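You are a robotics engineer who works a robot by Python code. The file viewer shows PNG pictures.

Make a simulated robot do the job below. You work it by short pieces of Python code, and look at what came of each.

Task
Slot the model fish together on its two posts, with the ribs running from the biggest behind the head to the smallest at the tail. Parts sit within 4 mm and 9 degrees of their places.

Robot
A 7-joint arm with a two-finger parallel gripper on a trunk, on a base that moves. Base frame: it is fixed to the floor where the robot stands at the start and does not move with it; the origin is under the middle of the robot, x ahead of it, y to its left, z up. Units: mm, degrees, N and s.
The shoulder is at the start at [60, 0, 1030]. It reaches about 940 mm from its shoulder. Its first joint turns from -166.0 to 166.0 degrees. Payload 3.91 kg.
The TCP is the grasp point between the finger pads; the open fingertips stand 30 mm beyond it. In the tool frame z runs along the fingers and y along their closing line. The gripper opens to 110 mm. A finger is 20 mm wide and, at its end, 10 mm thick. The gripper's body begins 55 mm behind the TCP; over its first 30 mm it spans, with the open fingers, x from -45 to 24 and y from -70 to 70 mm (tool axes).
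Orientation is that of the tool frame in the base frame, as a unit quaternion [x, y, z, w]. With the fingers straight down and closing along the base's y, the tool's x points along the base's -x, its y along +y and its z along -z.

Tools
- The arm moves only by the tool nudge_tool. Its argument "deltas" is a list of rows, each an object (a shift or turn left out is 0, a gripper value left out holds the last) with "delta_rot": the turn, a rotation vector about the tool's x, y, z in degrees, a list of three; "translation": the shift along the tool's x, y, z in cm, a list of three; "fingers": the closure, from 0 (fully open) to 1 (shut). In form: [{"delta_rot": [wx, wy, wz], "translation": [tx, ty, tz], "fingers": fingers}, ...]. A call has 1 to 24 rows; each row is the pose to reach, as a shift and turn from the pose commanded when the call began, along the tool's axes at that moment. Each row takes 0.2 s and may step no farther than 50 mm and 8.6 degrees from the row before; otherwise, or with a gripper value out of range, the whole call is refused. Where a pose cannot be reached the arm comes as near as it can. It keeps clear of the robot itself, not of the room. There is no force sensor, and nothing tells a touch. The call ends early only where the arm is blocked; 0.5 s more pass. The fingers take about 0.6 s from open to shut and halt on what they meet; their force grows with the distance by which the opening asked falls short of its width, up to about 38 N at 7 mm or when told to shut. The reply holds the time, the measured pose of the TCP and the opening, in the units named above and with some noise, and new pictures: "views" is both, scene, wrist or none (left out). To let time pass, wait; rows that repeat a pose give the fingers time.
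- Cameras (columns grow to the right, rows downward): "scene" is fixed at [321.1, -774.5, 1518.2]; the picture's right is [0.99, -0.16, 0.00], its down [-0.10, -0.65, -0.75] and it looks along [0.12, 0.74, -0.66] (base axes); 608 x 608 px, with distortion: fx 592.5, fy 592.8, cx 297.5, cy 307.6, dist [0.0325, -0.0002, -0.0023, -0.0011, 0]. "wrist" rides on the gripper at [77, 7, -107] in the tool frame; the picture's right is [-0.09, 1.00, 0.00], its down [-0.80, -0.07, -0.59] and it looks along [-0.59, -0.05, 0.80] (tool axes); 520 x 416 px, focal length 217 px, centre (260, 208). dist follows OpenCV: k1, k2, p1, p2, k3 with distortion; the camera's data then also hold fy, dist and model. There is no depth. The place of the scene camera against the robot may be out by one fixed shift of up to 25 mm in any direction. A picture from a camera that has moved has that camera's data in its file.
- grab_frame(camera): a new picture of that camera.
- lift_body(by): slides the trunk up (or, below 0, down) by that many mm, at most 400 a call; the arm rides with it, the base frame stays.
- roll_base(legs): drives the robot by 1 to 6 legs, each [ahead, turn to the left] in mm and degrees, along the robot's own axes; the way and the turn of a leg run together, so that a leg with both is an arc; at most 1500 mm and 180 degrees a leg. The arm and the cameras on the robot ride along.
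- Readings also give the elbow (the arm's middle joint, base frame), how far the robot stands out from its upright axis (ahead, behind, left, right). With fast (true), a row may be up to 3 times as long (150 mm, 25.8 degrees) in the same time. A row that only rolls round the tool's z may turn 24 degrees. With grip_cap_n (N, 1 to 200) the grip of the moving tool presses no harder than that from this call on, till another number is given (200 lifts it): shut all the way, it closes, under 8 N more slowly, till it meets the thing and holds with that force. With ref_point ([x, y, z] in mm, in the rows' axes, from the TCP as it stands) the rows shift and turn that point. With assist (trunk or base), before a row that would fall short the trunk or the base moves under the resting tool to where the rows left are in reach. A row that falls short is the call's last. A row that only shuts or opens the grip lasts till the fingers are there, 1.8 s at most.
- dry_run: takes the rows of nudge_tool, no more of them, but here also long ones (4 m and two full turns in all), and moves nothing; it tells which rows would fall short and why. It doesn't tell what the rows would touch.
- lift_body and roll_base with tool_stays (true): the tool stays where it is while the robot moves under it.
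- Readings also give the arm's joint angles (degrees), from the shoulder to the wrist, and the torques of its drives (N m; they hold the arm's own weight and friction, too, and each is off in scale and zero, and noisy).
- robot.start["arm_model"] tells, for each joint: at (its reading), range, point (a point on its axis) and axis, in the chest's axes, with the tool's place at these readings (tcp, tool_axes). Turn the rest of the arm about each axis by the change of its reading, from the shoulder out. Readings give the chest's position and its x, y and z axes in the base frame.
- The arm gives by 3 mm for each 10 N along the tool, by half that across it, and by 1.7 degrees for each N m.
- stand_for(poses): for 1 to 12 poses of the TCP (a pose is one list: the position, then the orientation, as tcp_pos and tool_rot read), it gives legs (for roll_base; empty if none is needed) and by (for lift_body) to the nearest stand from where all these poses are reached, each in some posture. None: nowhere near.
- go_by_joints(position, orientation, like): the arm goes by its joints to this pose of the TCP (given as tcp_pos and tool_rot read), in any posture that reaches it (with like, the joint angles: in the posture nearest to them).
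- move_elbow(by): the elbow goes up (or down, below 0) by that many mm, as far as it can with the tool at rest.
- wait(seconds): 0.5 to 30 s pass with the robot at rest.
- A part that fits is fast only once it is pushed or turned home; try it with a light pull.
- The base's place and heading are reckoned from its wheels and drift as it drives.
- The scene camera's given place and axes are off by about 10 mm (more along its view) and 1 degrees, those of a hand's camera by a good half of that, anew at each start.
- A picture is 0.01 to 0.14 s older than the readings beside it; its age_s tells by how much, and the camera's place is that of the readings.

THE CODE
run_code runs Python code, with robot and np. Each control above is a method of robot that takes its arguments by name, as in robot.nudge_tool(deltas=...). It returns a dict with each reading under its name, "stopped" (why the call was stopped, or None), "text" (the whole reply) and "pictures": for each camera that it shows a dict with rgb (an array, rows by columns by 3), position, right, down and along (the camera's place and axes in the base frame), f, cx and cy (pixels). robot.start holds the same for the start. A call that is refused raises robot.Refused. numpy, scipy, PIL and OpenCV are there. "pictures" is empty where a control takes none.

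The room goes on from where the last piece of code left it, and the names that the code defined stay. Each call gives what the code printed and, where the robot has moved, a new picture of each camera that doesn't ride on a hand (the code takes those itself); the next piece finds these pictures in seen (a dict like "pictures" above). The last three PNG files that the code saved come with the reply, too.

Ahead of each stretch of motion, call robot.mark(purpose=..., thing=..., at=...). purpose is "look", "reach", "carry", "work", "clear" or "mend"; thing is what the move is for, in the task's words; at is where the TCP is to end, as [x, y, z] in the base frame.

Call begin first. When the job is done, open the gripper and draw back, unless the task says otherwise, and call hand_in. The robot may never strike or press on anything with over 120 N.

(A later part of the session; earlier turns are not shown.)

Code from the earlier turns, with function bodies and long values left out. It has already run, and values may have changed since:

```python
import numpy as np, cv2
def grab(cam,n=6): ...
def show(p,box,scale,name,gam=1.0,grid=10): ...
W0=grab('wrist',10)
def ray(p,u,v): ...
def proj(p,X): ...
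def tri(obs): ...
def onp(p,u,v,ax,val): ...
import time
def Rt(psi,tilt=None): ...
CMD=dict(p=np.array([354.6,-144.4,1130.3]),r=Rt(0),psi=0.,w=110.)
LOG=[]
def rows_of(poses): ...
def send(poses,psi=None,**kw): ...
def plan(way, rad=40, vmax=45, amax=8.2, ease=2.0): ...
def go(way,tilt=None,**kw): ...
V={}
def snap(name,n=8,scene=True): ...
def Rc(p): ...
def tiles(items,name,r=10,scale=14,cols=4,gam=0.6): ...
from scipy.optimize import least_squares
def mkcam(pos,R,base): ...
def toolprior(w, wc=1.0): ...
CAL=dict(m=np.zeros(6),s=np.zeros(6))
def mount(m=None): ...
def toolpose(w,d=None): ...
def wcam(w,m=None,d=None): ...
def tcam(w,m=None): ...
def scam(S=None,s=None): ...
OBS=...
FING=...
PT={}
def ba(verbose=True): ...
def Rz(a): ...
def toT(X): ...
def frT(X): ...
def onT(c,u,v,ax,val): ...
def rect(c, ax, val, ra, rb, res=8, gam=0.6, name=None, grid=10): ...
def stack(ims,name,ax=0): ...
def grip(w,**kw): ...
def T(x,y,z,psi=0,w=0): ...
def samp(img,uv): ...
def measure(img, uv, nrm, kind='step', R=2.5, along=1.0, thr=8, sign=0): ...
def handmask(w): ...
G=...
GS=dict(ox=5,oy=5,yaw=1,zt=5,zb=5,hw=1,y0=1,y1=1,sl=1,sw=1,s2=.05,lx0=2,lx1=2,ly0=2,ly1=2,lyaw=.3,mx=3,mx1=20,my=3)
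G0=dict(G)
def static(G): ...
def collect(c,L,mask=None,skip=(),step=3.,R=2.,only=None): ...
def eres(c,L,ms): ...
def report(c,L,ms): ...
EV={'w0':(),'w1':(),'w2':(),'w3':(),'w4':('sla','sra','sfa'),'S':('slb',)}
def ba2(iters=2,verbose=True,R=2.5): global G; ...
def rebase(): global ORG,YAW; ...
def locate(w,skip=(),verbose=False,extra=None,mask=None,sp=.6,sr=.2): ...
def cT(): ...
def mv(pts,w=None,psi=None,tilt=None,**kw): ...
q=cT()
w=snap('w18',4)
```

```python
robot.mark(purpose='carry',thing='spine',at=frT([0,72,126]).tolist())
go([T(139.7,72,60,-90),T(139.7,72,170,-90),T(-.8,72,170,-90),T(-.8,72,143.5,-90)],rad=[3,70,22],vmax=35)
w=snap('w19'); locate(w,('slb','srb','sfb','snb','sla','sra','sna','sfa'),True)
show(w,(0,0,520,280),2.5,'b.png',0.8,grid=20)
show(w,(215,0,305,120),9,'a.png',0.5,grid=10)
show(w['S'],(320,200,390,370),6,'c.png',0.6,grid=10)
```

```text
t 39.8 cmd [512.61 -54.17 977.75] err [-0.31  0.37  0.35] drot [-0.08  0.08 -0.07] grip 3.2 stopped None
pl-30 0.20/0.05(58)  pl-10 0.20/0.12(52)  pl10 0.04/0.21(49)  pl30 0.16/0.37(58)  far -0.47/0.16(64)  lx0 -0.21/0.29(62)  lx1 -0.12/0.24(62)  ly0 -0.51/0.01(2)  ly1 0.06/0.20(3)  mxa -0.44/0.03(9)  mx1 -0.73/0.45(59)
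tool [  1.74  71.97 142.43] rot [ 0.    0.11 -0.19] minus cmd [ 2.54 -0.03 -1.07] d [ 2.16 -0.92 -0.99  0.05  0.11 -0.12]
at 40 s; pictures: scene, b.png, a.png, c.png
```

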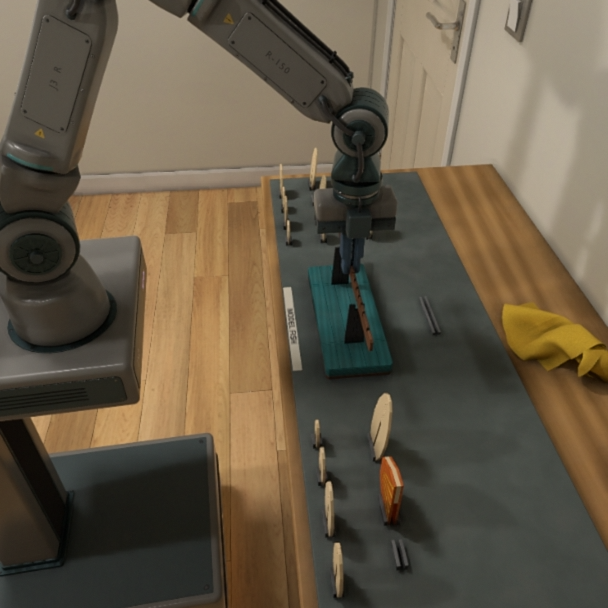

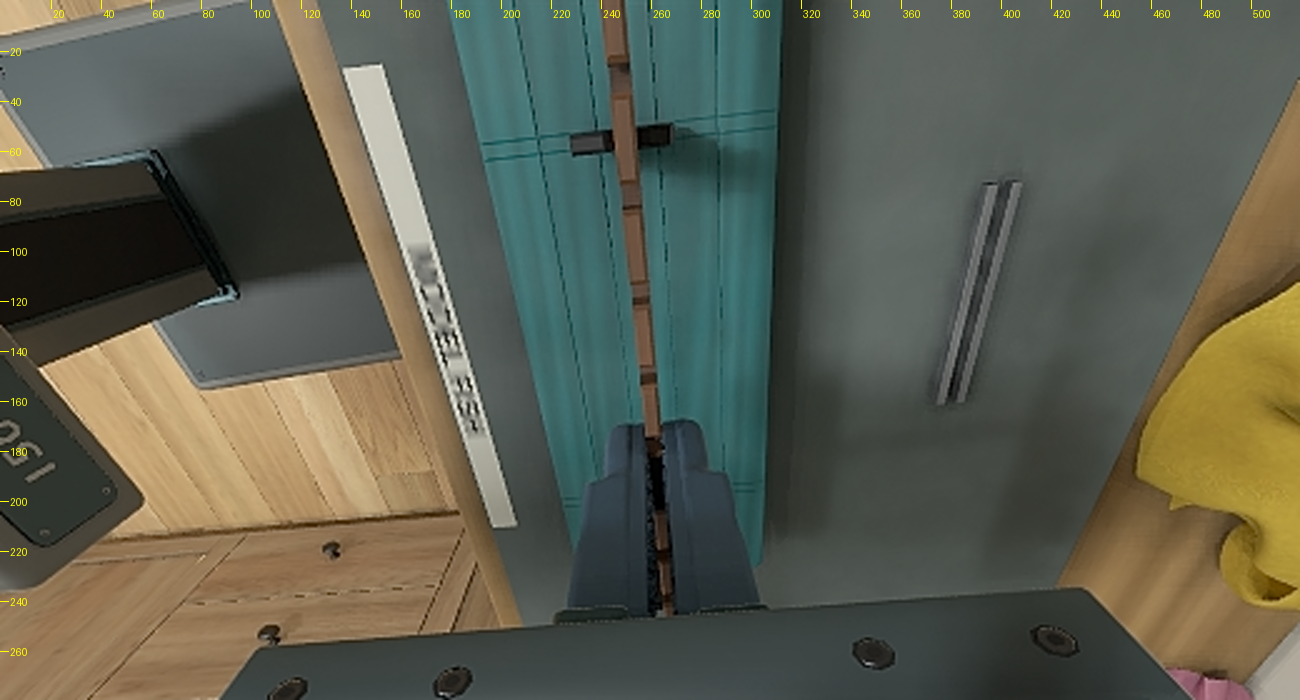

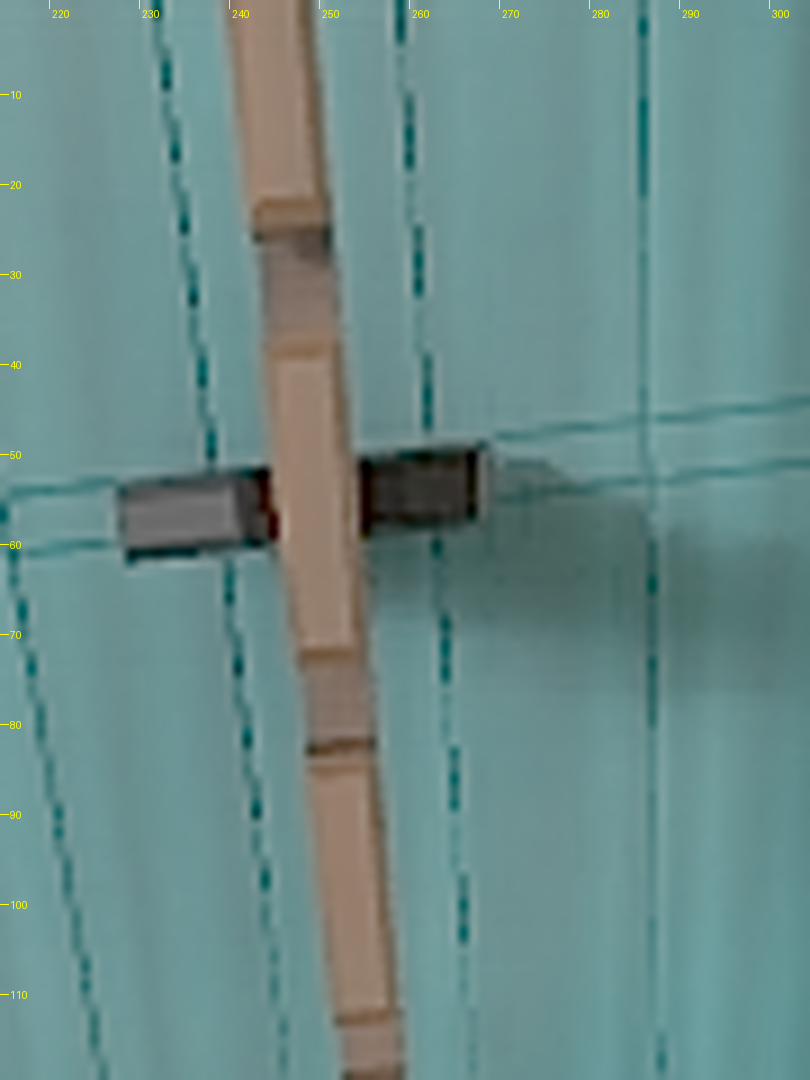

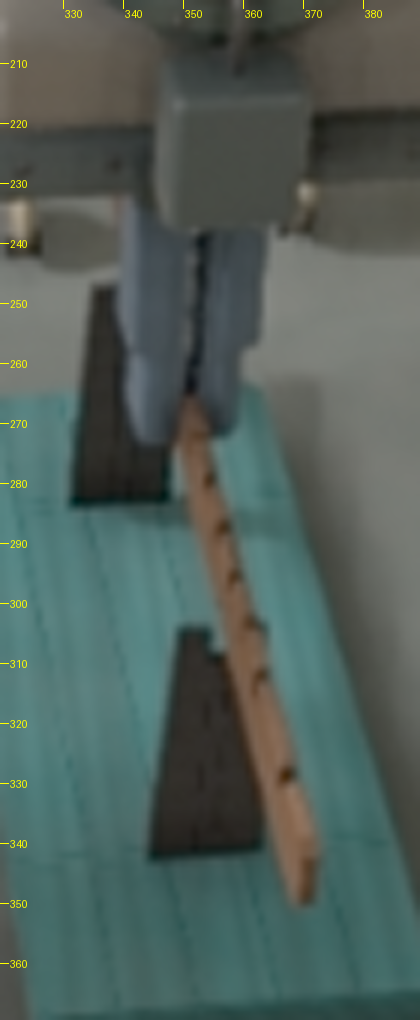

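```python
SK=('slb','srb','sfb','snb','sla','sra','sna','sfa')
L=static(G)
for k in ('w0','w17'): cs=scam(V[k]['S']); report(cs,L,collect(cs,L,skip=SK))
EV.update(w12=('sla','sra','sna','sfa'),w13=(),w15=SK,w17=SK,w19=SK,w5=('sla','sra','sfa'))
G0['lyaw']=0
ba2(iters=2,R=1.5)
```

```text
pl-30 -0.12/0.31(28)  pl-10 0.24/0.18(33)  pl10 -0.05/0.16(33)  pl30 0.19/0.22(33)  far -0.18/0.12(32)  y1 -0.20/0.16(15)  y0 -0.04/0.14(19)  lx0 0.05/0.12(27)  lx1 -0.22/0.11(27)  ly0 -0.09/0.11(2)  ly1 0.14/0.06(2)  mxa 0.20/0.22(55)  mxb 0.12/0.23(34)  mx1 -0.32/0.58(137)
pl-30 0.25/0.32(26)  pl-10 0.51/0.32(28)  pl10 0.13/0.28(16)  pl30 0.52/0.39(29)  far 0.24/0.25(32)  y1 0.02/0.09(10)  y0 0.26/0.08(19)  lx0 0.04/0.15(27)  lx1 -0.29/0.13(27)  ly0 -0.07/0.11(2)  ly1 0.10/0.11(2)  mxa 0.31/0.22(75)  mxb -0.02/0.23(34)  mx1 0.12/0.25(113)
mat [-100.31 -416.47    1.3 ] {'w0': [0.1, 0.3], 'w1': [-0.2, -0.2], 'w2': [0.0, -0.1]}
labA [-98.64 -27.85   1.52] {'S': [-0.0, 0.1], 'w0': [-0.1, -0.1], 'w1': [0.1, 0.1]}
labB [-83.89 -27.69   1.85] {'S': [-0.0, -0.1], 'w0': [0.0, -0.3], 'w1': [-0.0, 0.2]}
labC [-99.22 173.32   2.2 ] {'S': [0.0, -0.0], 'w0': [-0.0, -0.0]}
labD [-84.26 172.81   2.62] {'S': [0.1, -0.1], 'w0': [-0.1, -0.2]}
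slotA [-16.07  -0.09  26.44] {'S': [-0.0, 0.2], 'w0': [-0.1, -0.1], 'w1': [0.2, 0.1]}
slotB [13.89  0.64 25.96] {'S': [-0.1, -0.1], 'w0': [0.1, 0.1], 'w1': [-0.1, -0.0]}
p1a [  -2.19 -338.17   95.16] {'S': [-0.2, 0.2], 'w0': [-0.0, 0.0], 'w1': [0.2, 0.3], 'w2': [-0.0, -0.0]}
p1b [  -1.96 -316.17   94.98] {'S': [0.2, 0.0], 'w0': [-0.6, -0.2], 'w2': [-0.0, -0.3]}
tail [  -2.09 -288.63   86.63] {'S': [-0.0, -0.1], 'w0': [-0.2, -0.1], 'w2': [0.2, 0.1], 'w3': [-0.1, -0.1]}
tail2 [  -1.66 -233.62   63.89] {'S': [-0.1, 0.1], 'w1': [-0.0, 0.1], 'w2': [0.0, -0.0]}
w0 pl-30 -0.07/0.28(27)  pl-10 0.17/0.47(24)  pl10 -0.12/0.31(26)  pl30 0.01/0.35(27)  far 0.05/0.27(28)  y1 -0.10/0.10(2)  y0 0.11/0.16(12)  sla -0.15/0.03(3)  sra -0.23/0.11(3)  sna -0.06/0.14(2)  sfa 0.12/0.02(2)  lx0 0.07/0.16(35)  lx1 -0.29/0.26(34)  ly0 0.05/0.09(2)  ly1 0.13/0.10(2)  mxa 0.22/0.39(64)  mxb 1.26/0.22(46)  my -0.02/0.13(31)
w1 pl-30 -0.02/0.11(45)  pl-10 0.10/0.12(46)  pl10 -0.10/0.11(46)  pl30 -0.00/0.14(46)  far 0.22/0.33(46)  y0 -0.17/0.16(17)  sla 0.07/0.07(5)  sra -0.02/0.08(5)  sna -0.14/0.02(2)  sfa -0.06/0.00(2)  lx0 -0.02/0.05(40)  lx1 -0.09/0.06(39)  ly0 0.12/0.07(2)  mxa 0.21/0.23(88)  my -0.08/0.13(31)
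w2 mxa -0.28/0.18(36)  mx1 0.52/0.23(58)  my 0.01/0.41(37)
w3 mxa -0.11/0.32(40)  mx1 0.08/0.05(13)  my 0.05/0.18(53)
w4 pl-30 -0.06/0.11(95)  pl-10 0.01/0.16(89)  pl10 -0.09/0.15(82)  pl30 -0.04/0.18(63)  far 0.15/0.24(48)  y1 -0.05/0.22(36)  y0 0.01/0.06(29)  sna -0.00/0.06(2)  slb 0.05/0.04(9)  srb -0.05/0.04(9)  snb -0.06/0.08(2)  sfb -0.16/0.03(2)  lx0 -0.01/0.16(30)  lx1 0.11/0.17(82)  ly0 0.08/0.08(4)  ly1 -0.03/0.01(2)  mxa -0.07/0.26(65)
S pl-30 -0.14/0.31(28)  pl-10 0.21/0.19(33)  pl10 -0.10/0.16(33)  pl30 0.14/0.22(33)  far -0.11/0.12(32)  y1 -0.15/0.21(15)  y0 -0.07/0.08(19)  sla -0.11/0.11(5)  sra 0.13/0.04(5)  sna 0.04/0.19(2)  sfa -0.00/0.01(2)  srb 0.12/0.10(3)  snb -0.15/0.04(2)  sfb 0.23/0.03(2)  lx0 0.08/0.17(26)  lx1 -0.31/0.14(26)  ly0 -0.07/0.12(2)  ly1 0.12/0.08(2)  mxa 0.36/0.18(54)  mxb 0.49/0.18(32)  mx1 -0.13/0.43(137)
w12 pl-30 -0.09/0.18(44)  pl-10 -0.02/0.10(45)  pl10 -0.12/0.13(45)  pl30 0.01/0.10(46)  far 0.07/0.23(46)  y1 0.09/0.13(22)  slb 0.03/0.03(6)  srb 0.01/0.12(6)  snb -0.02/0.40(2)  sfb -0.08/0.23(2)  lx0 0.06/0.10(37)  lx1 0.04/0.13(38)  ly1 -0.17/0.08(3)  mxb 0.34/0.26(101)  mx1 -0.16/0.23(51)
w13 mxb -0.28/0.33(56)  mx1 0.06/0.08(49)
w15 pl-30 -0.03/0.12(93)  pl-10 0.07/0.19(82)  pl10 -0.09/0.15(66)  pl30 -0.05/0.22(56)  far -0.09/0.16(46)  y1 0.07/0.18(31)  y0 0.09/0.02(6)  lx0 -0.01/0.17(85)  lx1 0.06/0.17(81)  ly0 -0.06/0.02(5)  ly1 -0.02/0.02(5)  mxa 0.06/0.28(2)
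w17 pl-30 0.01/0.04(56)  pl-10 0.07/0.05(68)  pl10 -0.02/0.04(86)  pl30 0.06/0.05(89)  far -0.02/0.05(86)  lx0 -0.02/0.15(31)  lx1 -0.05/0.14(38)  ly0 -0.13/0.30(2)  mx1 -0.03/0.23(76)
w19 pl-30 0.17/0.05(58)  pl-10 0.22/0.13(51)  pl10 0.06/0.21(49)  pl30 0.18/0.34(58)  far -0.18/0.18(65)  lx0 -0.08/0.18(61)  lx1 -0.14/0.16(59)  ly0 -0.37/0.01(2)  ly1 0.09/0.19(3)  mxa -0.18/0.05(9)  mxb -0.80/0.02(2)  mx1 -0.28/0.27(67)
w5 pl-30 -0.12/0.11(100)  pl-10 -0.05/0.14(92)  pl10 -0.16/0.14(85)  pl30 -0.04/0.18(66)  far 0.18/0.21(49)  y1 0.01/0.20(35)  y0 -0.02/0.07(30)  sna 0.05/0.11(2)  slb -0.02/0.09(9)  srb -0.00/0.06(9)  snb 0.05/0.26(2)  sfb -0.08/0.04(2)  lx0 -0.00/0.17(26)  lx1 0.10/0.15(87)  ly0 0.09/0.06(5)  mxa -0.06/0.20(63)
fing [ 0.4 -0.2  0.7  0.7 -0.6  0.3 -0.4  1.  -1.4  0.5  0.7  0.  -1.6  0.2  1.  -0.2]
w0 [-0.41  0.19  0.34  0.01  0.02 -0.01]
w1 [ 0.    0.03  0.03 -0.05 -0.01  0.15]
w2 [ 0.21  0.5   0.3   0.15 -0.1  -0.01]
w3 [-0.27  0.22  0.44 -0.04 -0.05  0.06]
w4 [-0.02 -0.37  0.49  0.01 -0.03  0.03]
w12 [ 0.08 -0.18 -0.38  0.05 -0.08 -0.05]
w13 [-0.32  0.02  0.29 -0.02  0.06  0.01]
w15 [-0.04 -0.23 -0.52 -0.05 -0.08  0.08]
w17 [ 0.29  0.22 -0.6   0.08 -0.03 -0.11]
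w19 [ 1.1  -0.38 -0.28  0.08  0.14 -0.07]
w5 [-0.63 -0.02 -0.12  0.01  0.02 -0.05]
m [-1.26 -3.67  2.81 -0.86  0.22  0.06] [0.24 0.19 0.38 0.05 0.06 0.06] 
s [  1.94  19.02 -15.16  -0.16   0.11   0.08] [1.31 0.75 1.63 0.08 0.12 0.05] cost 184.70030982689246
{'ox': -0.69, 'oy': 0.75, 'yaw': 0.14, 'zt': 1.48, 'zb': 25.56, 'hw': 49.68, 'y0': -52.9, 'y1': 196.93, 'sl': 15.05, 'sw': 2.17, 's2': 144.01, 'lx0': -97.89, 'lx1': -83.75, 'ly0': -28.25, 'ly1': 172.1, 'lyaw': -0.04, 'mx': -99.45, 'mx1': 239.17, 'my': -417.96}
at 40 s; pictures: none, as the robot has not moved
```

```python
def basefit(S,verbose=False):
    cs=scam(S); x=np.zeros(3)
    keys=[k for k in static(G) if k[:2]=='pl' or k in('far','y0','y1')]
    def LL(x): g=dict(G); g['ox']+=x[0];g['oy']+=x[1];g['yaw']+=x[2]; return static(g)
    ms=collect(cs,LL(x),only=keys,R=1.5,step=2)
    o=least_squares(lambda x:np.concatenate(eres(cs,LL(x),ms)),x,loss='soft_l1',f_scale=.2)
    return o.x
for k,w in V.items(): print(k,basefit(w['S']))
```

```text
w0 [ 0.02 -0.24  0.01]
w1 [ 0.04 -0.19  0.  ]
w2 [ 0.02 -0.25 -0.02]
w3 [ 0.07 -0.22 -0.13]
w4 [ 0.04 -0.28  0.  ]
w5 [-0.01 -0.25  0.  ]
w6 [ 0.28 -0.18  0.05]
w7 [ 0.5  -0.25  0.17]
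w8 [ 0.46 -0.23  0.07]
w9 [ 0.46 -0.22  0.05]
w10 [ 0.06 -0.17  0.13]
w11 [-0.02 -0.14 -0.08]
w12 [-0.02  0.09 -0.02]
w13 [ 0.    0.08 -0.07]
w14 [-0.01  0.07 -0.07]
w15 [-0.01 -0.13 -0.02]
w16 [-0.25  0.25  0.22]
w17 [-0.27  0.38  0.24]
w18 [-0.27  0.39  0.24]
w19 [-0.28  0.29  0.27]
at 40 s; pictures: none, as the robot has not moved
```

```python
static0=static
BP=np.zeros(3)   # base pose in the table frame: x, y (at the near slot), yaw
def static(G,B=None):
    B=BP if B is None else B
    L=static0(G); R=Rz(B[2]); o=np.array([B[0],B[1],0])
    return {k:((R@a+o,R@b+o,t,s) if k[0] not in 'lm' else (a,b,t,s)) for k,(a,b,t,s) in L.items()}
def ba3(iters=2,verbose=False,R=1.5):
    global G
    for it in range(iters):
        views=[v for v in EV if v[0]!='S']; names=list(OBS); gk=list(G); ep=sorted(set(EP.values())); MS={}
        for v,sk in EV.items():
            c=scam(V[v[1:] or 'w0']['S']) if v[0]=='S' else wcam(V[v]); MS[v]=collect(c,static(G,EPB[EP[v]] if v in EP else np.zeros(3)),None if v[0]=='S' else handmask(V[v]),skip=sk,R=R)
        X0=[tri([((scam() if v=='S' else wcam(V[v])),*uv) for v,uv in OBS[n].items()])[0] for n in names]
        nv=len(views); x0=np.r_[CAL['m'],CAL['s'],np.ravel([V[v].get('d',np.zeros(6)) for v in views]),[G[k] for k in gk],np.ravel([EPB[e] for e in ep]),np.ravel(X0)]
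        i1=12+6*nv;i2=i1+len(gk);i3=i2+3*len(ep)
        def f(x,det=False):
            m=x[:6];s=x[6:12];D=x[12:i1].reshape(-1,6);g=dict(zip(gk,x[i1:i2]));E=dict(zip(ep,x[i2:i3].reshape(-1,3)));X=x[i3:].reshape(-1,3)
            C={v:wcam(V[v],m,D[i]) for i,v in enumerate(views)};cs=scam(s=s);C.update({v:cs for v in EV if v[0]=='S'})
            LL={e:static(g,E[e]) for e in ep}; L0=static(g,np.zeros(3))
            r=[m[:3]/5,m[3:]/.7,s[:3]/18,s[3:]/1.,(D[:,:3]/.5).ravel(),(D[:,3:]/.13).ravel(),np.array([(g[k]-G0[k])/GS[k] for k in gk]),x[i2:i3]/2]
            for i,n in enumerate(names):
                r+=[(proj(C[v],X[i])[0]-uv)/.35 for v,uv in OBS[n].items()]
                if det: PT[n]=X[i]
            for v in MS:
                L=LL[EP[v]] if v in EP else L0
                for mm,e in zip(MS[v],eres(C[v],L,MS[v])):
                    sd=.5 if mm[0][0]=='m' else .2
                    r.append(e/np.sqrt(1+np.abs(e)/.5)/sd/np.sqrt(max(1,len(e)/4)))
                if det and verbose: print(v,end=' '); report(C[v],L,MS[v])
            e=proj(tcam(W0,m),np.array([a for a,b in FING],float))-np.array([b for a,b in FING]); r.append(e.ravel()/.6)
            if det: print('fing',e.ravel().round(1)); [print(v,D[i]) for i,v in enumerate(views)]; print(E)
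            return np.concatenate(r)
        o=least_squares(f,x0,max_nfev=5)
        CAL['m']=o.x[:6];CAL['s']=o.x[6:12]; G=dict(zip(gk,o.x[i1:i2])); EPB.update(zip(ep,o.x[i2:i3].reshape(-1,3)))
        for i,v in enumerate(views): V[v]['d']=o.x[12+6*i:18+6*i]
    f(o.x,True); print('m',o.x[:6],'s',o.x[6:12],'cost',o.cost); print({k:round(float(v),2) for k,v in G.items()})
rebase()
EV['Sw18']=SK; EP={'w17':'B','w19':'B','Sw18':'B'}; EPB={'B':np.array([-.3,.5,.25])}
t=time.time();ba3(1);print(time.time()-t)
```

```text
[ 508.17 -125.29  835.73] -3.5196421282036887 24.08071517802165
fing [ 0.3 -0.3  0.7  0.7 -0.2  0.1 -0.1  0.9 -1.2  0.4  0.8 -0.1 -1.3  0.1  1.1 -0.3]
w0 [-0.53  0.14  0.46 -0.   -0.02 -0.03]
w1 [-0.04  0.01  0.09 -0.06  0.02  0.1 ]
w2 [ 0.35  0.52  0.14  0.11 -0.05 -0.02]
w3 [-0.19  0.29  0.44 -0.03 -0.02  0.03]
w4 [ 0.06 -0.5   0.54 -0.   -0.   -0.02]
w12 [ 0.24 -0.16 -0.22  0.02 -0.07 -0.03]
w13 [-0.25  0.02  0.2  -0.    0.04  0.  ]
w15 [ 0.17 -0.42 -0.34 -0.02 -0.03  0.06]
w17 [ 0.14  0.27 -0.5   0.1  -0.03 -0.01]
w19 [ 0.65 -0.02 -0.72  0.01  0.02  0.04]
w5 [-0.6  -0.15 -0.08 -0.01  0.03 -0.1 ]
{'B': array([-0.43,  0.41,  0.22])}
m [-1.6  -3.88  3.1  -0.89  0.27  0.07] s [  2.53  18.5  -14.89  -0.15   0.22   0.01] cost 164.89132948947687
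{'ox': 0.27, 'oy': -0.17, 'yaw': -0.08, 'zt': -0.07, 'zb': 23.69, 'hw': 49.69, 'y0': -53.0, 'y1': 196.96, 'sl': 15.06, 'sw': 2.17, 's2': 144.01, 'lx0': -97.95, 'lx1': -83.79, 'ly0': -28.23, 'ly1': 172.05, 'lyaw': 0.01, 'mx': -99.61, 'mx1': 238.53, 'my': -417.69}
23.13991355895996
at 40 s; pictures: none, as the robot has not moved
```

```python
BP[:]=EPB['B']
w=V['w19'];c=wcam(w);p,r=toolpose(w);tz=toT(p)[2];print('tool',toT(p),'cam',toT(c['position']),'cmd',cT())
def edge(c,a,b,kind='step',R=2,step=2,sign=0,thr=4):
    ms=collect(c,{'e':(np.array(a,float),np.array(b,float),kind,sign)},R=R,step=step)
    return ms[0][2] if ms else np.zeros((0,2))
def back(c,uv,ax,val): return np.array([onT(c,u,v,ax,val) for u,v in uv])
def spine_line(c,tz,x0):
    for nm,x,z in(('left top',x0-2,tz-18),('right bottom',x0+2,tz-38)):
        P=back(c,edge(c,[x,92,z],[x,165,z]),2,z); k=np.polyfit(P[:,1]-144,P[:,0],1); print(nm,'x at 144: %.2f yaw %.2f'%(k[1],-np.degrees(k[0])),'sd',np.std(P[:,0]-np.polyval(k,P[:,1]-144)).round(2))
spine_line(c,tz,toT(p)[0])
print('post2',[onT(c,*uv,2,100.5) for uv in((227.4,53),(228.3,61.7),(267.8,49.2),(268.3,57.7),(240.7,56),(244.2,56))])
print('teeth',[onT(c,*uv,2,tz-18) for uv in((245.7,21.4),(247.7,39),(250.4,71.5),(251.8,85.3),(255,112.2))])
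stack([rect(c,2,tz-18,(105,170),(-15,15),16,.5,grid=5),rect(c,2,100.5,(105,170),(-15,15),16,.5,grid=5)],'a.png')
stack([rect(scam(w['S']),1,-2,(-25,25),(70,130),14,.5,grid=5),rect(scam(V['w18']['S']),1,-2,(-25,25),(70,130),14,.5,grid=5)],'b.png',1)
```

```text
tool [  1.04  72.01 141.22] cam [  4.23 147.07 245.37] cmd [  0.06  71.25 142.02]
left top x at 144: -0.85 yaw -0.08 sd 0.14
right bottom x at 144: 2.97 yaw -0.05 sd 0.32
post2 [array([-11.38, 146.86, 100.5 ]), array([-11.58, 142.93, 100.5 ]), array([ 10.62, 146.52, 100.5 ]), array([ 10.63, 142.72, 100.5 ]), array([ -4.38, 144.87, 100.5 ]), array([ -2.47, 144.69, 100.5 ])]
teeth [array([  0.83, 157.07, 123.22]), array([  0.95, 151.08, 123.22]), array([  0.73, 138.76, 123.22]), array([  0.74, 132.95, 123.22]), array([  1.03, 120.4 , 123.22])]
at 40 s; pictures: a.png, b.png
```

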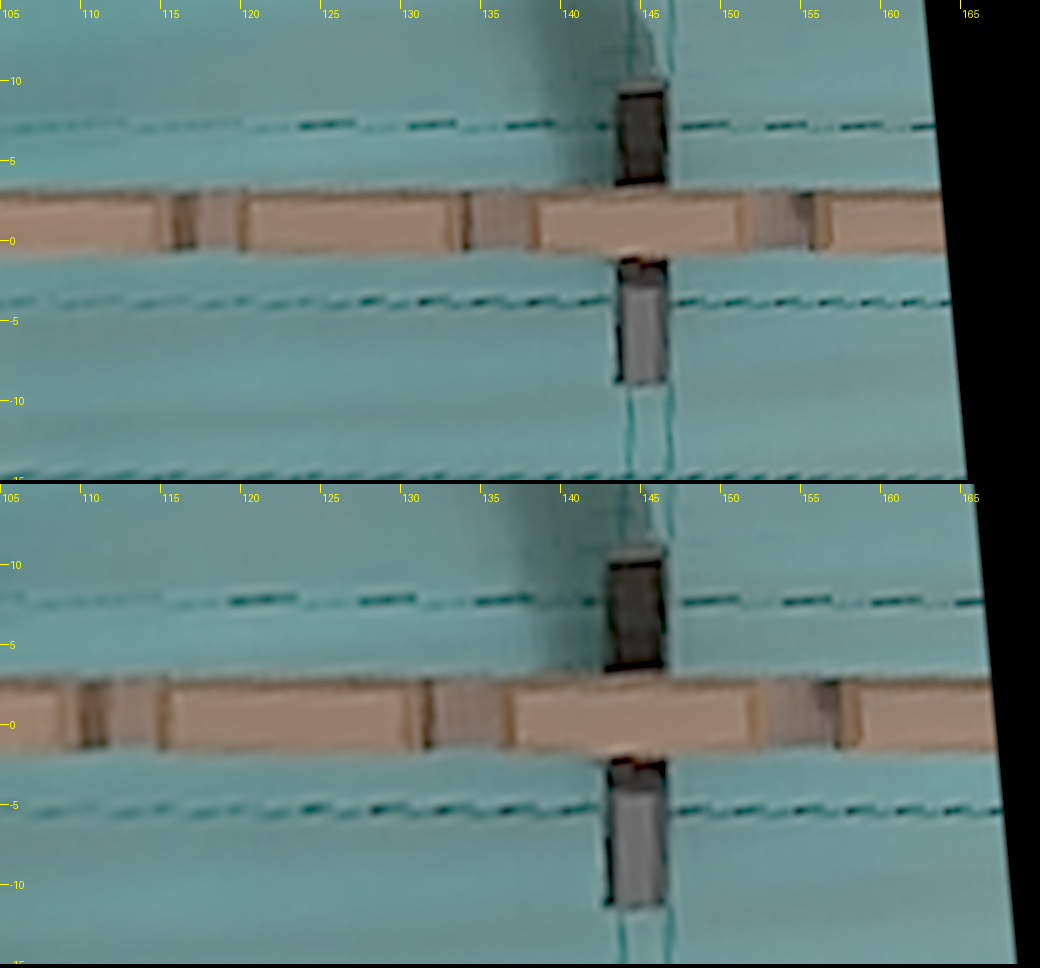

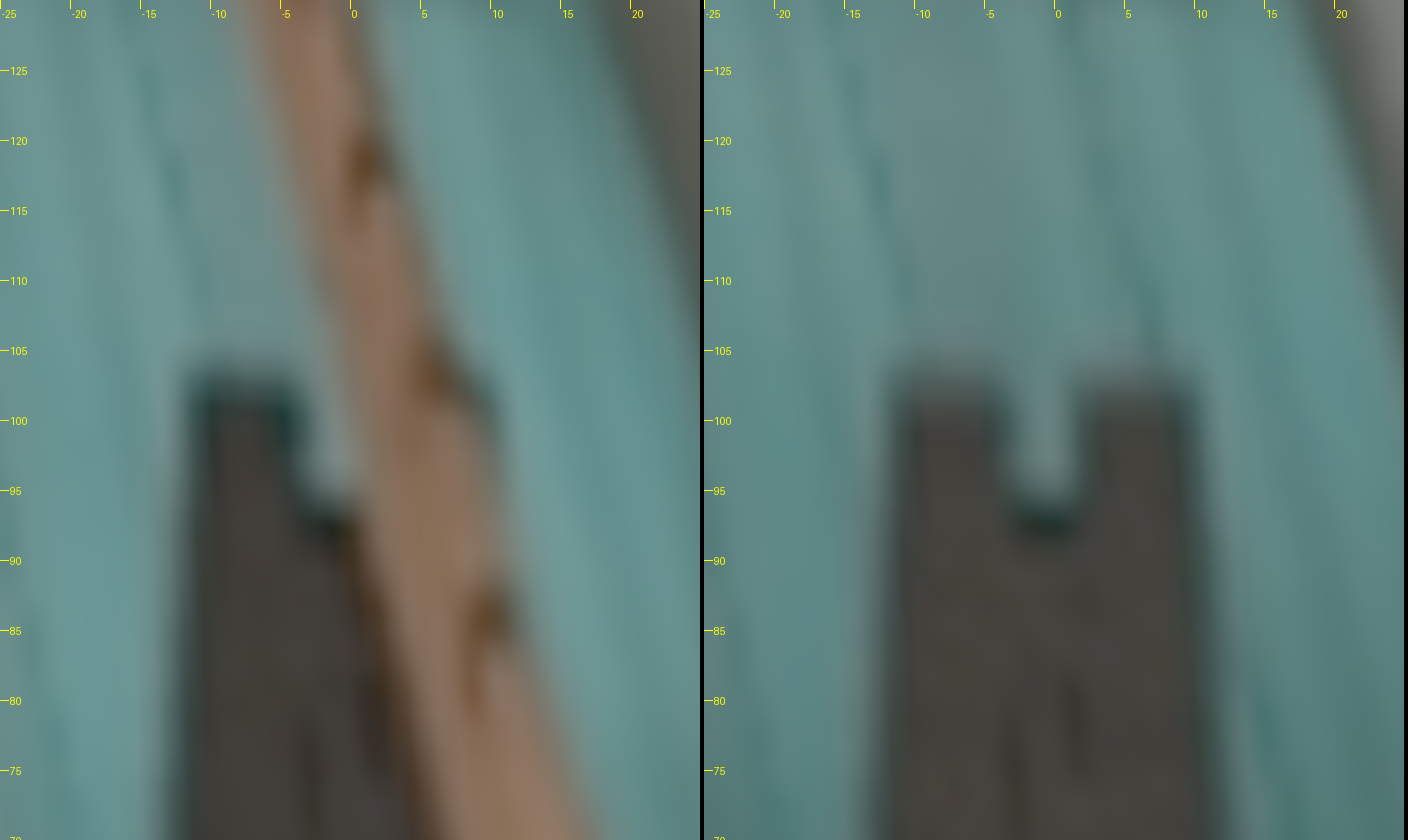

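```python
robot.mark(purpose='work',thing='spine',at=frT([-.4,72,126]).tolist())
q=cT()+[-1.4,-.2,0]
mv([q+[0,0,-1],q+[0,0,-4],q+[0,0,-9]])
r=CMD['res'];print(r['joint torques'],LOG[-2][2]['joint torques'])
dT=r['joint torques'][1]-LOG[-2][2]['joint torques'][1]
if dT<2.5:
    mv([q+[0,0,-13],q+[0,0,-16],q+[0,0,-19]]);print(CMD['res']['joint torques'])
w=snap('w20',4); locate(w,SK,sp=3,sr=.4)
show(w,(215,0,305,120),9,'a.png',0.5,grid=10)
show(w['S'],(320,200,390,370),6,'c.png',0.6,grid=10)
```

```text
t 40.8 cmd [511.2  -54.29 968.75] err [-0.8   1.29  1.65] drot [-0.24  0.09  0.01] grip 3.2 stopped None
[-0.05, -15.9, -1.38, -6.32, 0.09, 0.08, 0.03] [0.09, -17.21, -1.62, -6.6, -0.04, 0.02, 0.09]
t 41.6 cmd [511.2  -54.29 958.75] err [-1.9   0.89  7.25] drot [-0.57 -0.06 -0.23] grip 3.2 stopped None
[-0.18, -9.87, -0.6, -2.81, 0.17, 0.01, 0.0]
tool [ -1.39  72.33 129.14] rot [-0.54 -0.13 -0.32] minus cmd [-0.05  1.28  6.12] d [ 0.16  0.32  1.48 -0.19 -0.04 -0.02]
at 42 s; pictures: scene, a.png, c.png
```

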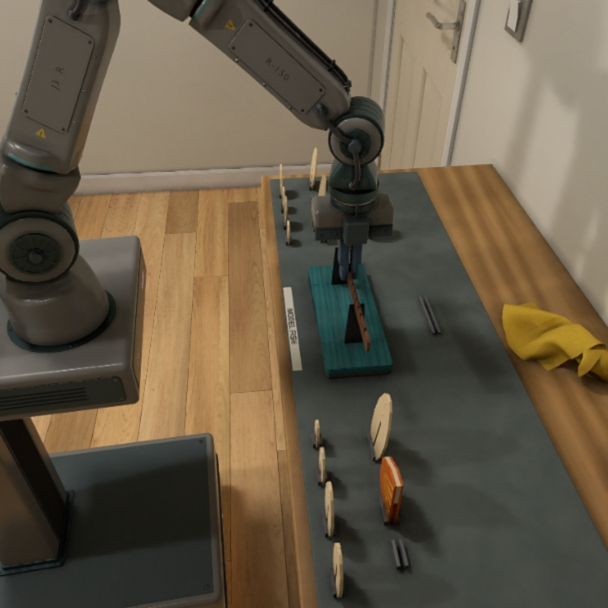

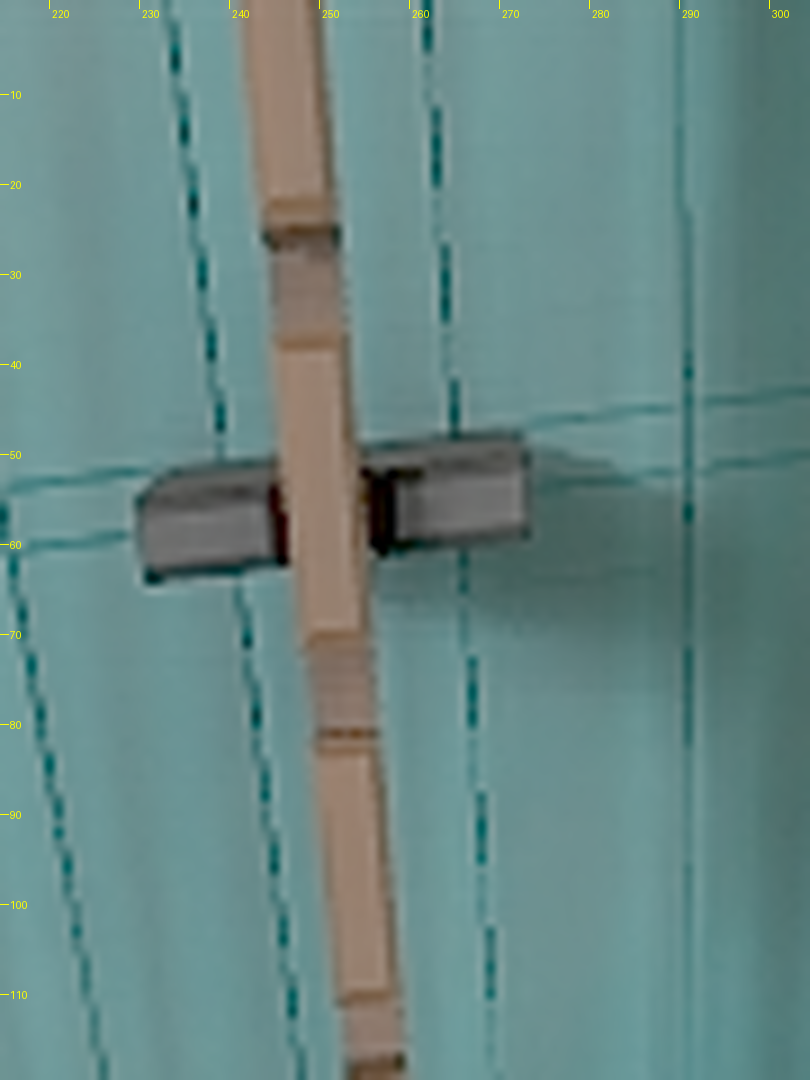

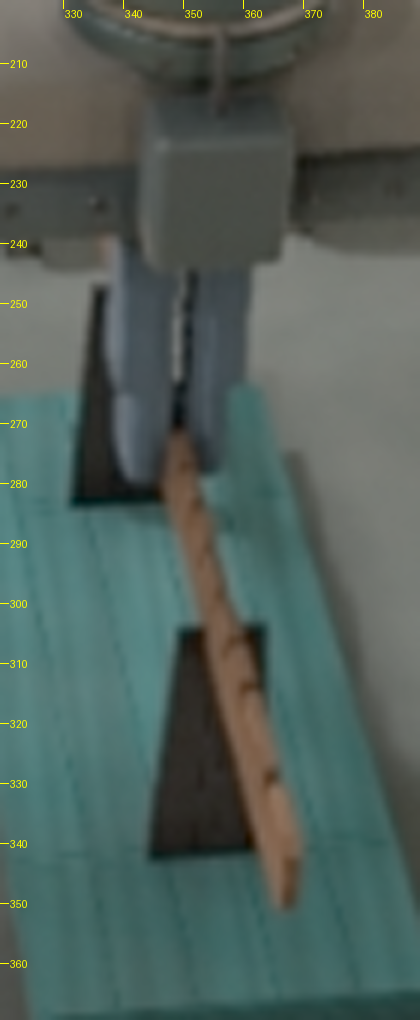

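```python
stack([show(V[k]['S'],(340,290,380,356),12,None,.6,grid=5) for k in('w19','w20')],'a.png',1)
stack([rect(scam(V[k]['S']),0,-.5,(-120,80),(70,140),5,.6) for k in('w19','w20')],'b.png')
stack([show(V[k],(240,100,285,250),6,None,.5,grid=10) for k in('w19','w20')],'c.png',1)
```

```text
at 42 s; pictures: a.png, b.png, c.png
```

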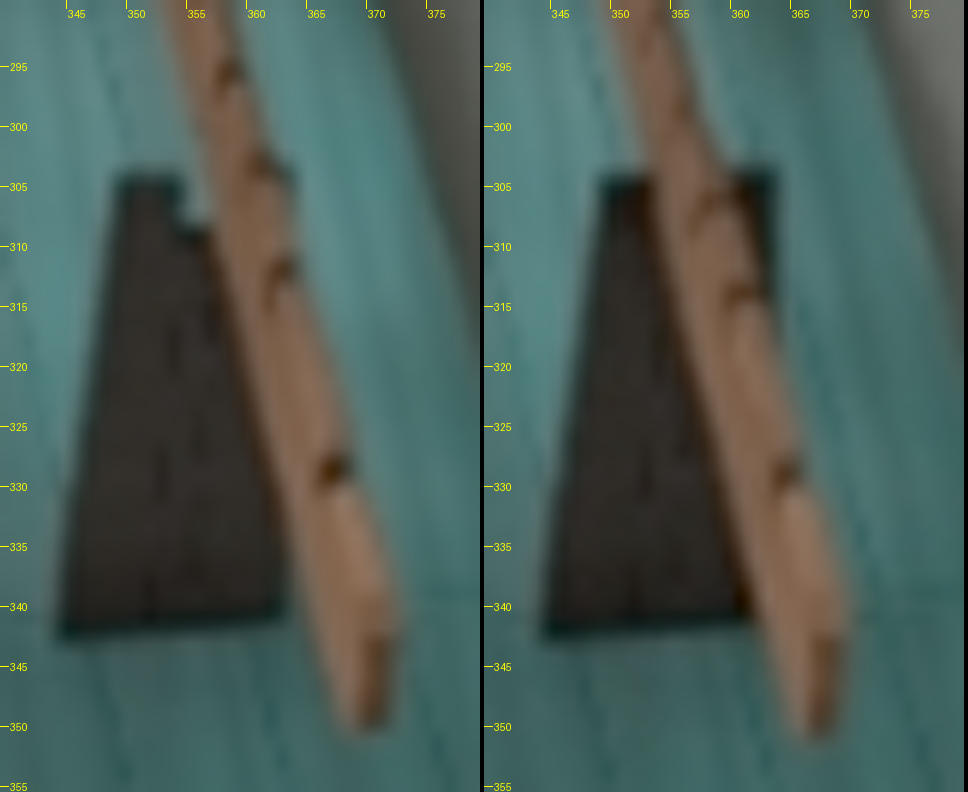

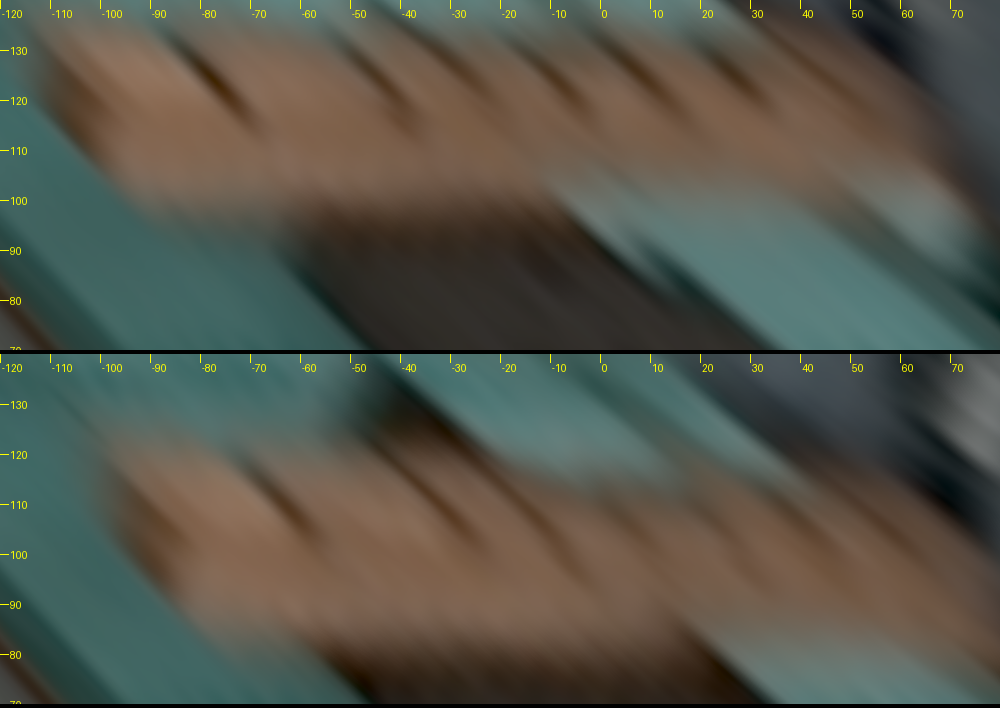

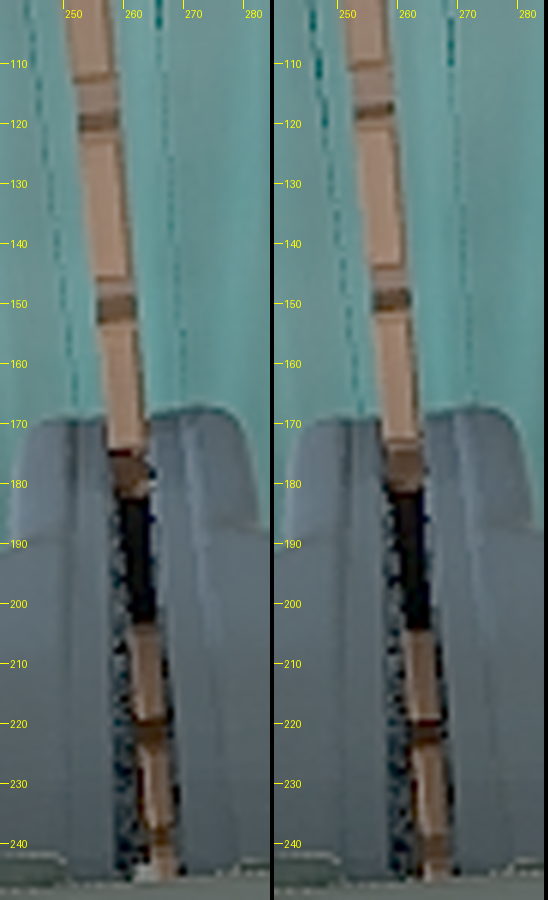

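```python
cs=scam()
for y,a,b in((-78,(367.3,328.5),(364.7,329.0)),(-45,(363,312),(360.9,313.8)),(-27,(361,303.3),(358.7,306)),(-102,(370.5,350.3),(367.5,351))):
    A=onT(cs,*a,1,y+.8);B=onT(cs,*b,1,y+.8);print(y,A,B,B-A)
for k,zf in(('w19',lambda y:103.2+0*y),('w20',lambda y:95.5-.06*y)):
    c=scam(V[k]['S'])
    for nm,x,dz in(('left bottom',-2,0),('right top',2,20)):
        x0=1 if k=='w19' else -1.5
        uv=edge(c,[x0+x,-90,zf(-90)+dz],[x0+x,50,zf(50)+dz],R=2.5,step=4)
        out=[]
        for u,v in uv:
            y=0
            for i in range(8): P=onT(c,u,v,2,zf(y)+dz); y=P[1]
            out.append((round(P[1]),round(P[0],1)))
        print(k,nm,[(a,float(b)) for a,b in out])
c=wcam(V['w20']); print('post2',[onT(c,*uv,2,100.5) for uv in((230,56),(230.5,64),(273,50.5),(273.3,59))])
print(basefit(V['w20']['S']))
```

```text
-78 [ -0.45 -77.2  124.31] [ -3.92 -77.2  123.71] [-3.47  0.   -0.59]
-45 [ -0.37 -44.2  124.46] [ -3.08 -44.2  121.37] [-2.71  0.   -3.09]
-27 [  0.01 -26.2  124.72] [ -2.93 -26.2  119.96] [-2.94  0.   -4.76]
-102 [   0.7  -101.2   107.13] [  -3.25 -101.2   106.21] [-3.95  0.   -0.92]
w19 left bottom [(-89, 2.2), (-82, -1.6), (-74, -2.3), (-65, -1.7), (-56, -1.4), (-47, -1.5), (-38, -1.4), (-29, -1.3), (-20, -1.4), (-11, -3.7), (-1, -3.9), (9, -0.9), (19, -0.8), (29, -0.9), (39, -1.5), (49, -4.7)]
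w19 right top [(-90, 2.5), (-82, 2.4), (-73, 2.6), (-65, 3.1), (-56, 3.0), (-47, 2.8), (-38, 2.9), (-29, 4.5), (-20, 2.9), (-10, 2.8), (-1, 2.8), (9, 2.7), (19, 2.8), (29, 2.4), (39, 2.9), (50, 3.1)]
w20 left bottom [(-90, -1.9), (-81, -4.7), (-72, -4.7), (-63, -4.6), (-54, -4.5), (-44, -4.3), (-35, -4.4), (-25, -4.4), (-15, -4.1), (-4, -3.9), (6, -3.0), (17, -3.6), (28, -3.4), (39, -3.2), (50, -4.1)]
w20 right top [(-90, -0.3), (-82, -0.6), (-73, -0.7), (-63, -0.1), (-54, -0.4), (-44, 2.1), (-33, 3.8), (-15, 0.3), (-5, -0.5), (6, -0.0), (17, 0.0), (28, 0.1), (39, 0.4), (50, 0.4)]
post2 [array([-11.08, 145.66, 100.5 ]), array([-11.41, 142.34, 100.5 ]), array([ 10.45, 145.86, 100.5 ]), array([ 10.4 , 142.38, 100.5 ])]
[ 0.1  -0.03 -0.03]
at 42 s; pictures: none, as the robot has not moved
```

```python
robot.mark(purpose='mend',thing='spine',at=frT([-.4,72,126]).tolist())
q=cT(); psi=CMD['psi']
send([(frT(q+[.2,0,4.5]),Rt(psi+.1),None),(frT(q+[.9,0,5]),Rt(psi+.6),None)],psi=psi+.6); print(CMD['res']['joint torques'])
w=snap('w21',6); locate(w,SK,sp=1.5,sr=.3)
stack([show(V[k]['S'],(340,290,380,356),12,None,.6,grid=5) for k in('w20','w21')],'a.png',1)
show(w,(215,0,305,120),7,'b.png',0.5,grid=10)
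```

```text
t 42.3 cmd [512.09 -54.34 963.75] err [-2.29  0.44  2.55] drot [-0.49  0.01 -0.27] grip 3.2 stopped None
[0.51, -14.25, -0.91, -6.2, 0.13, -0.01, -0.04]
tool [ -0.83  71.76 129.51] rot [-0.43 -0.04  0.25] minus cmd [-0.39  0.71  1.49] d [ 0.61  0.05  0.32 -0.12 -0.06 -0.06]
at 42 s; pictures: scene, a.png, b.png
```

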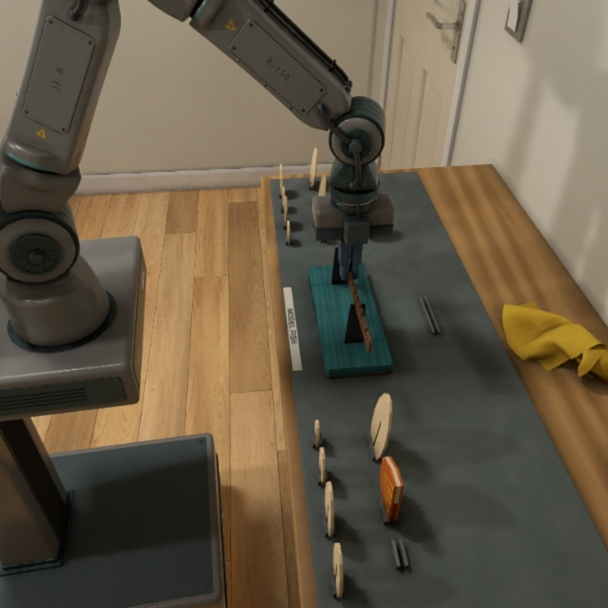

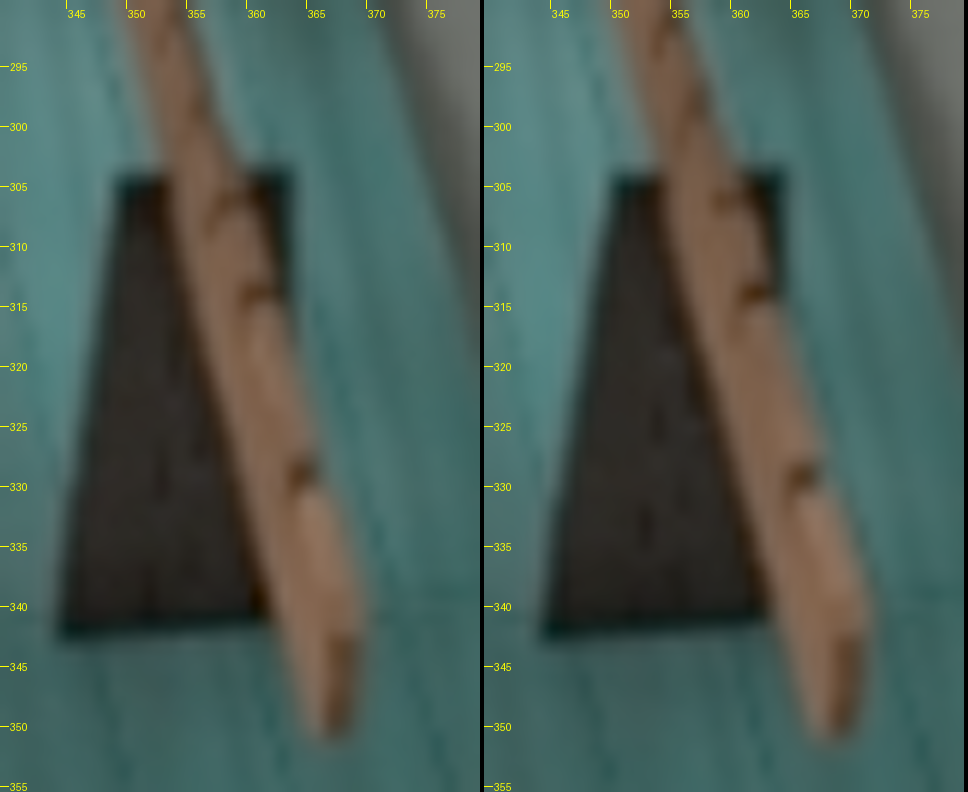

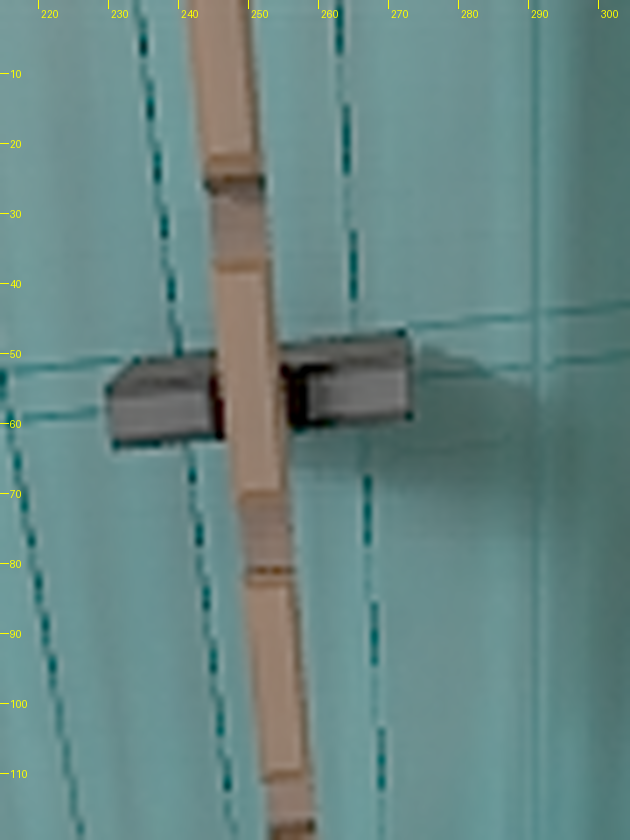

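```python
def fitteeth(w,vs,us):
    c=wcam(w); ys=np.array([156,138,120,102,84])-72.
    def f(x):
        P=np.stack([x[0]+0*ys,72+x[1]+ys*np.cos(x[3]),x[2]+ys*np.sin(x[3])],1); return (proj(c,frT(P))-np.c_[us,vs]).ravel()
    o=least_squares(f,[0,0,115,0]); x=o.x; print('x %.2f dy %.2f top z %.2f pitch %.2f'%(x[0],x[1],x[2],np.degrees(x[3])),'bottom at 0/144',x[2]-20-72*x[3],x[2]-20+72*x[3],o.fun[1::2])
fitteeth(V['w19'],[21.4,71.5,112.2,145.5,174.5],[245.7,250.4,255,258,260.5])
fitteeth(V['w20'],[21.4,69.5,110,143.7,172.7],[247,251.4,255.3,258.3,260.7])
stack([show(V[k],(240,10,275,190),7,None,.5,grid=10) for k in('w19','w21')],'c.png',1)
```

```text
x 0.89 dy 0.92 top z 125.71 pitch -0.53 bottom at 0/144 106.36874606109383 105.04597343715729 [ 0.04 -0.09 -0.11  0.35 -0.19]
x -1.00 dy 1.65 top z 113.26 pitch -4.17 bottom at 0/144 98.5017319776122 88.01072269667156 [ 0.02  0.16 -0.21 -0.01  0.02]
at 42 s; pictures: c.png
```

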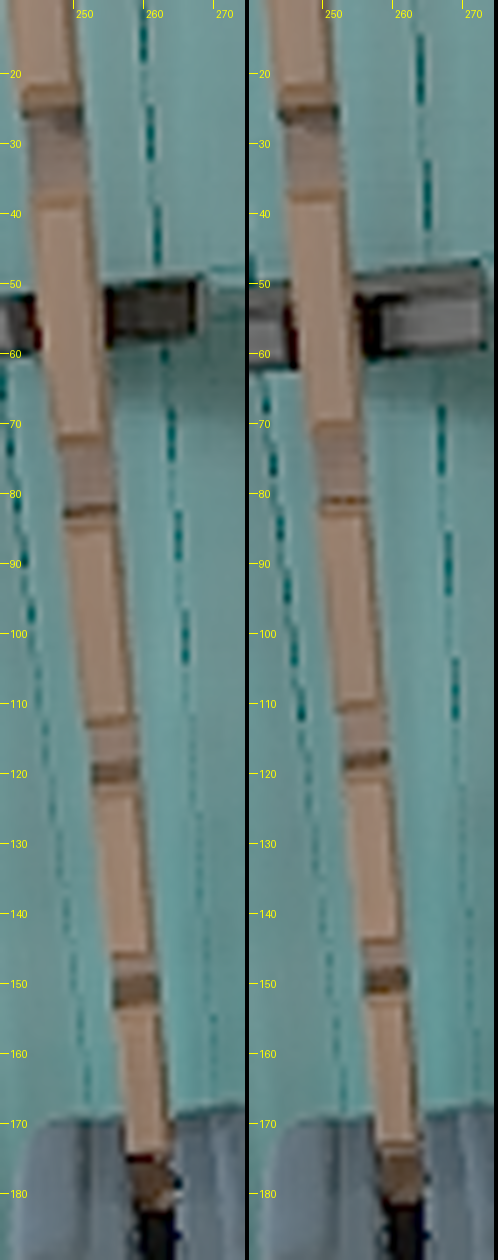

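```python
q=cT()
mv([q+[0,0,3.5],q+[0,0,6.5]]); print(CMD['res']['joint torques'])
w=snap('w22',8); locate(w,SK,sp=1.,sr=.3)
stack([show(V[k]['S'],(340,290,380,356),12,None,.6,grid=5) for k in('w18','w22')],'a.png',1)
show(w,(215,0,305,120),7,'b.png',0.5,grid=10)
def scene_spine(S,zf,x0,ys=((-60,-20),(8,40))):
    c=scam(S); res=[]
    for nm,x,dz in(('left bottom',-2,0),('right top',2,20)):
        out=[]
        for y0,y1 in ys:
            for u,v in edge(c,[x0+x,y0,zf(y0)+dz],[x0+x,y1,zf(y1)+dz],R=2,step=2):
                y=0
                for i in range(8): P=onT(c,u,v,2,zf(y)+dz); y=P[1]
                out.append(P)
        out=np.array(out); o=least_squares(lambda k:np.polyval(k,out[:,1])-out[:,0],[0,x0+x],loss='cauchy',f_scale=.2)
        print(nm,'x at 0: %.2f yaw %.2f'%(o.x[1],-np.degrees(o.x[0])))
def scene_post(S,y):
    c=scam(S)
    l=back(c,edge(c,[-12.2,y+2,75],[-11.2,y+2,98],R=2,step=1.5),1,y+2); r=back(c,edge(c,[12,y-2,85],[11.2,y-2,98],R=2,step=1.5),1,y-2)
    print('post left',l[:,0],'right',r[:,0])
scene_spine(w['S'],lambda y:102-.07*y,-.5); scene_spine(V['w19']['S'],lambda y:106-.005*y,.8)
for k in('w18','w20','w21','w22'): scene_post(V[k]['S'],.4)
```

```text
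t 43.2 cmd [512.09 -54.34 970.25] err [-1.09  1.24  1.15] drot [ 0.   0.  -0.1] grip 3.2 stopped None
[-0.34, -16.96, -1.65, -6.6, -0.04, -0.08, 0.04]
tool [ -0.    72.67 134.87] rot [ 0.07 -0.09  0.44] minus cmd [0.43 1.61 0.36] d [ 0.72  0.81 -0.32  0.08 -0.04  0.04]
left bottom x at 0: -1.98 yaw -0.15
right top x at 0: 2.13 yaw 0.17
left bottom x at 0: -1.79 yaw -0.49
right top x at 0: 1.99 yaw 0.14
post left [-12.1  -12.02 -11.87 -11.48 -11.27 -11.19 -11.11] right [11.97 11.73 11.29 10.94]
post left [-12.16 -12.01 -11.79 -11.34 -11.09 -10.96 -10.89] right [11.9  11.51 11.1  10.86]
post left [-11.39 -11.09 -10.77 -10.45 -10.    -9.71  -9.64] right [13.02 12.48 12.01 11.62]
post left [-12.13 -12.03 -11.81 -11.37 -11.18 -11.12 -11.04] right [12.47 11.87 11.63 11.25]
at 43 s; pictures: scene, a.png, b.png
```

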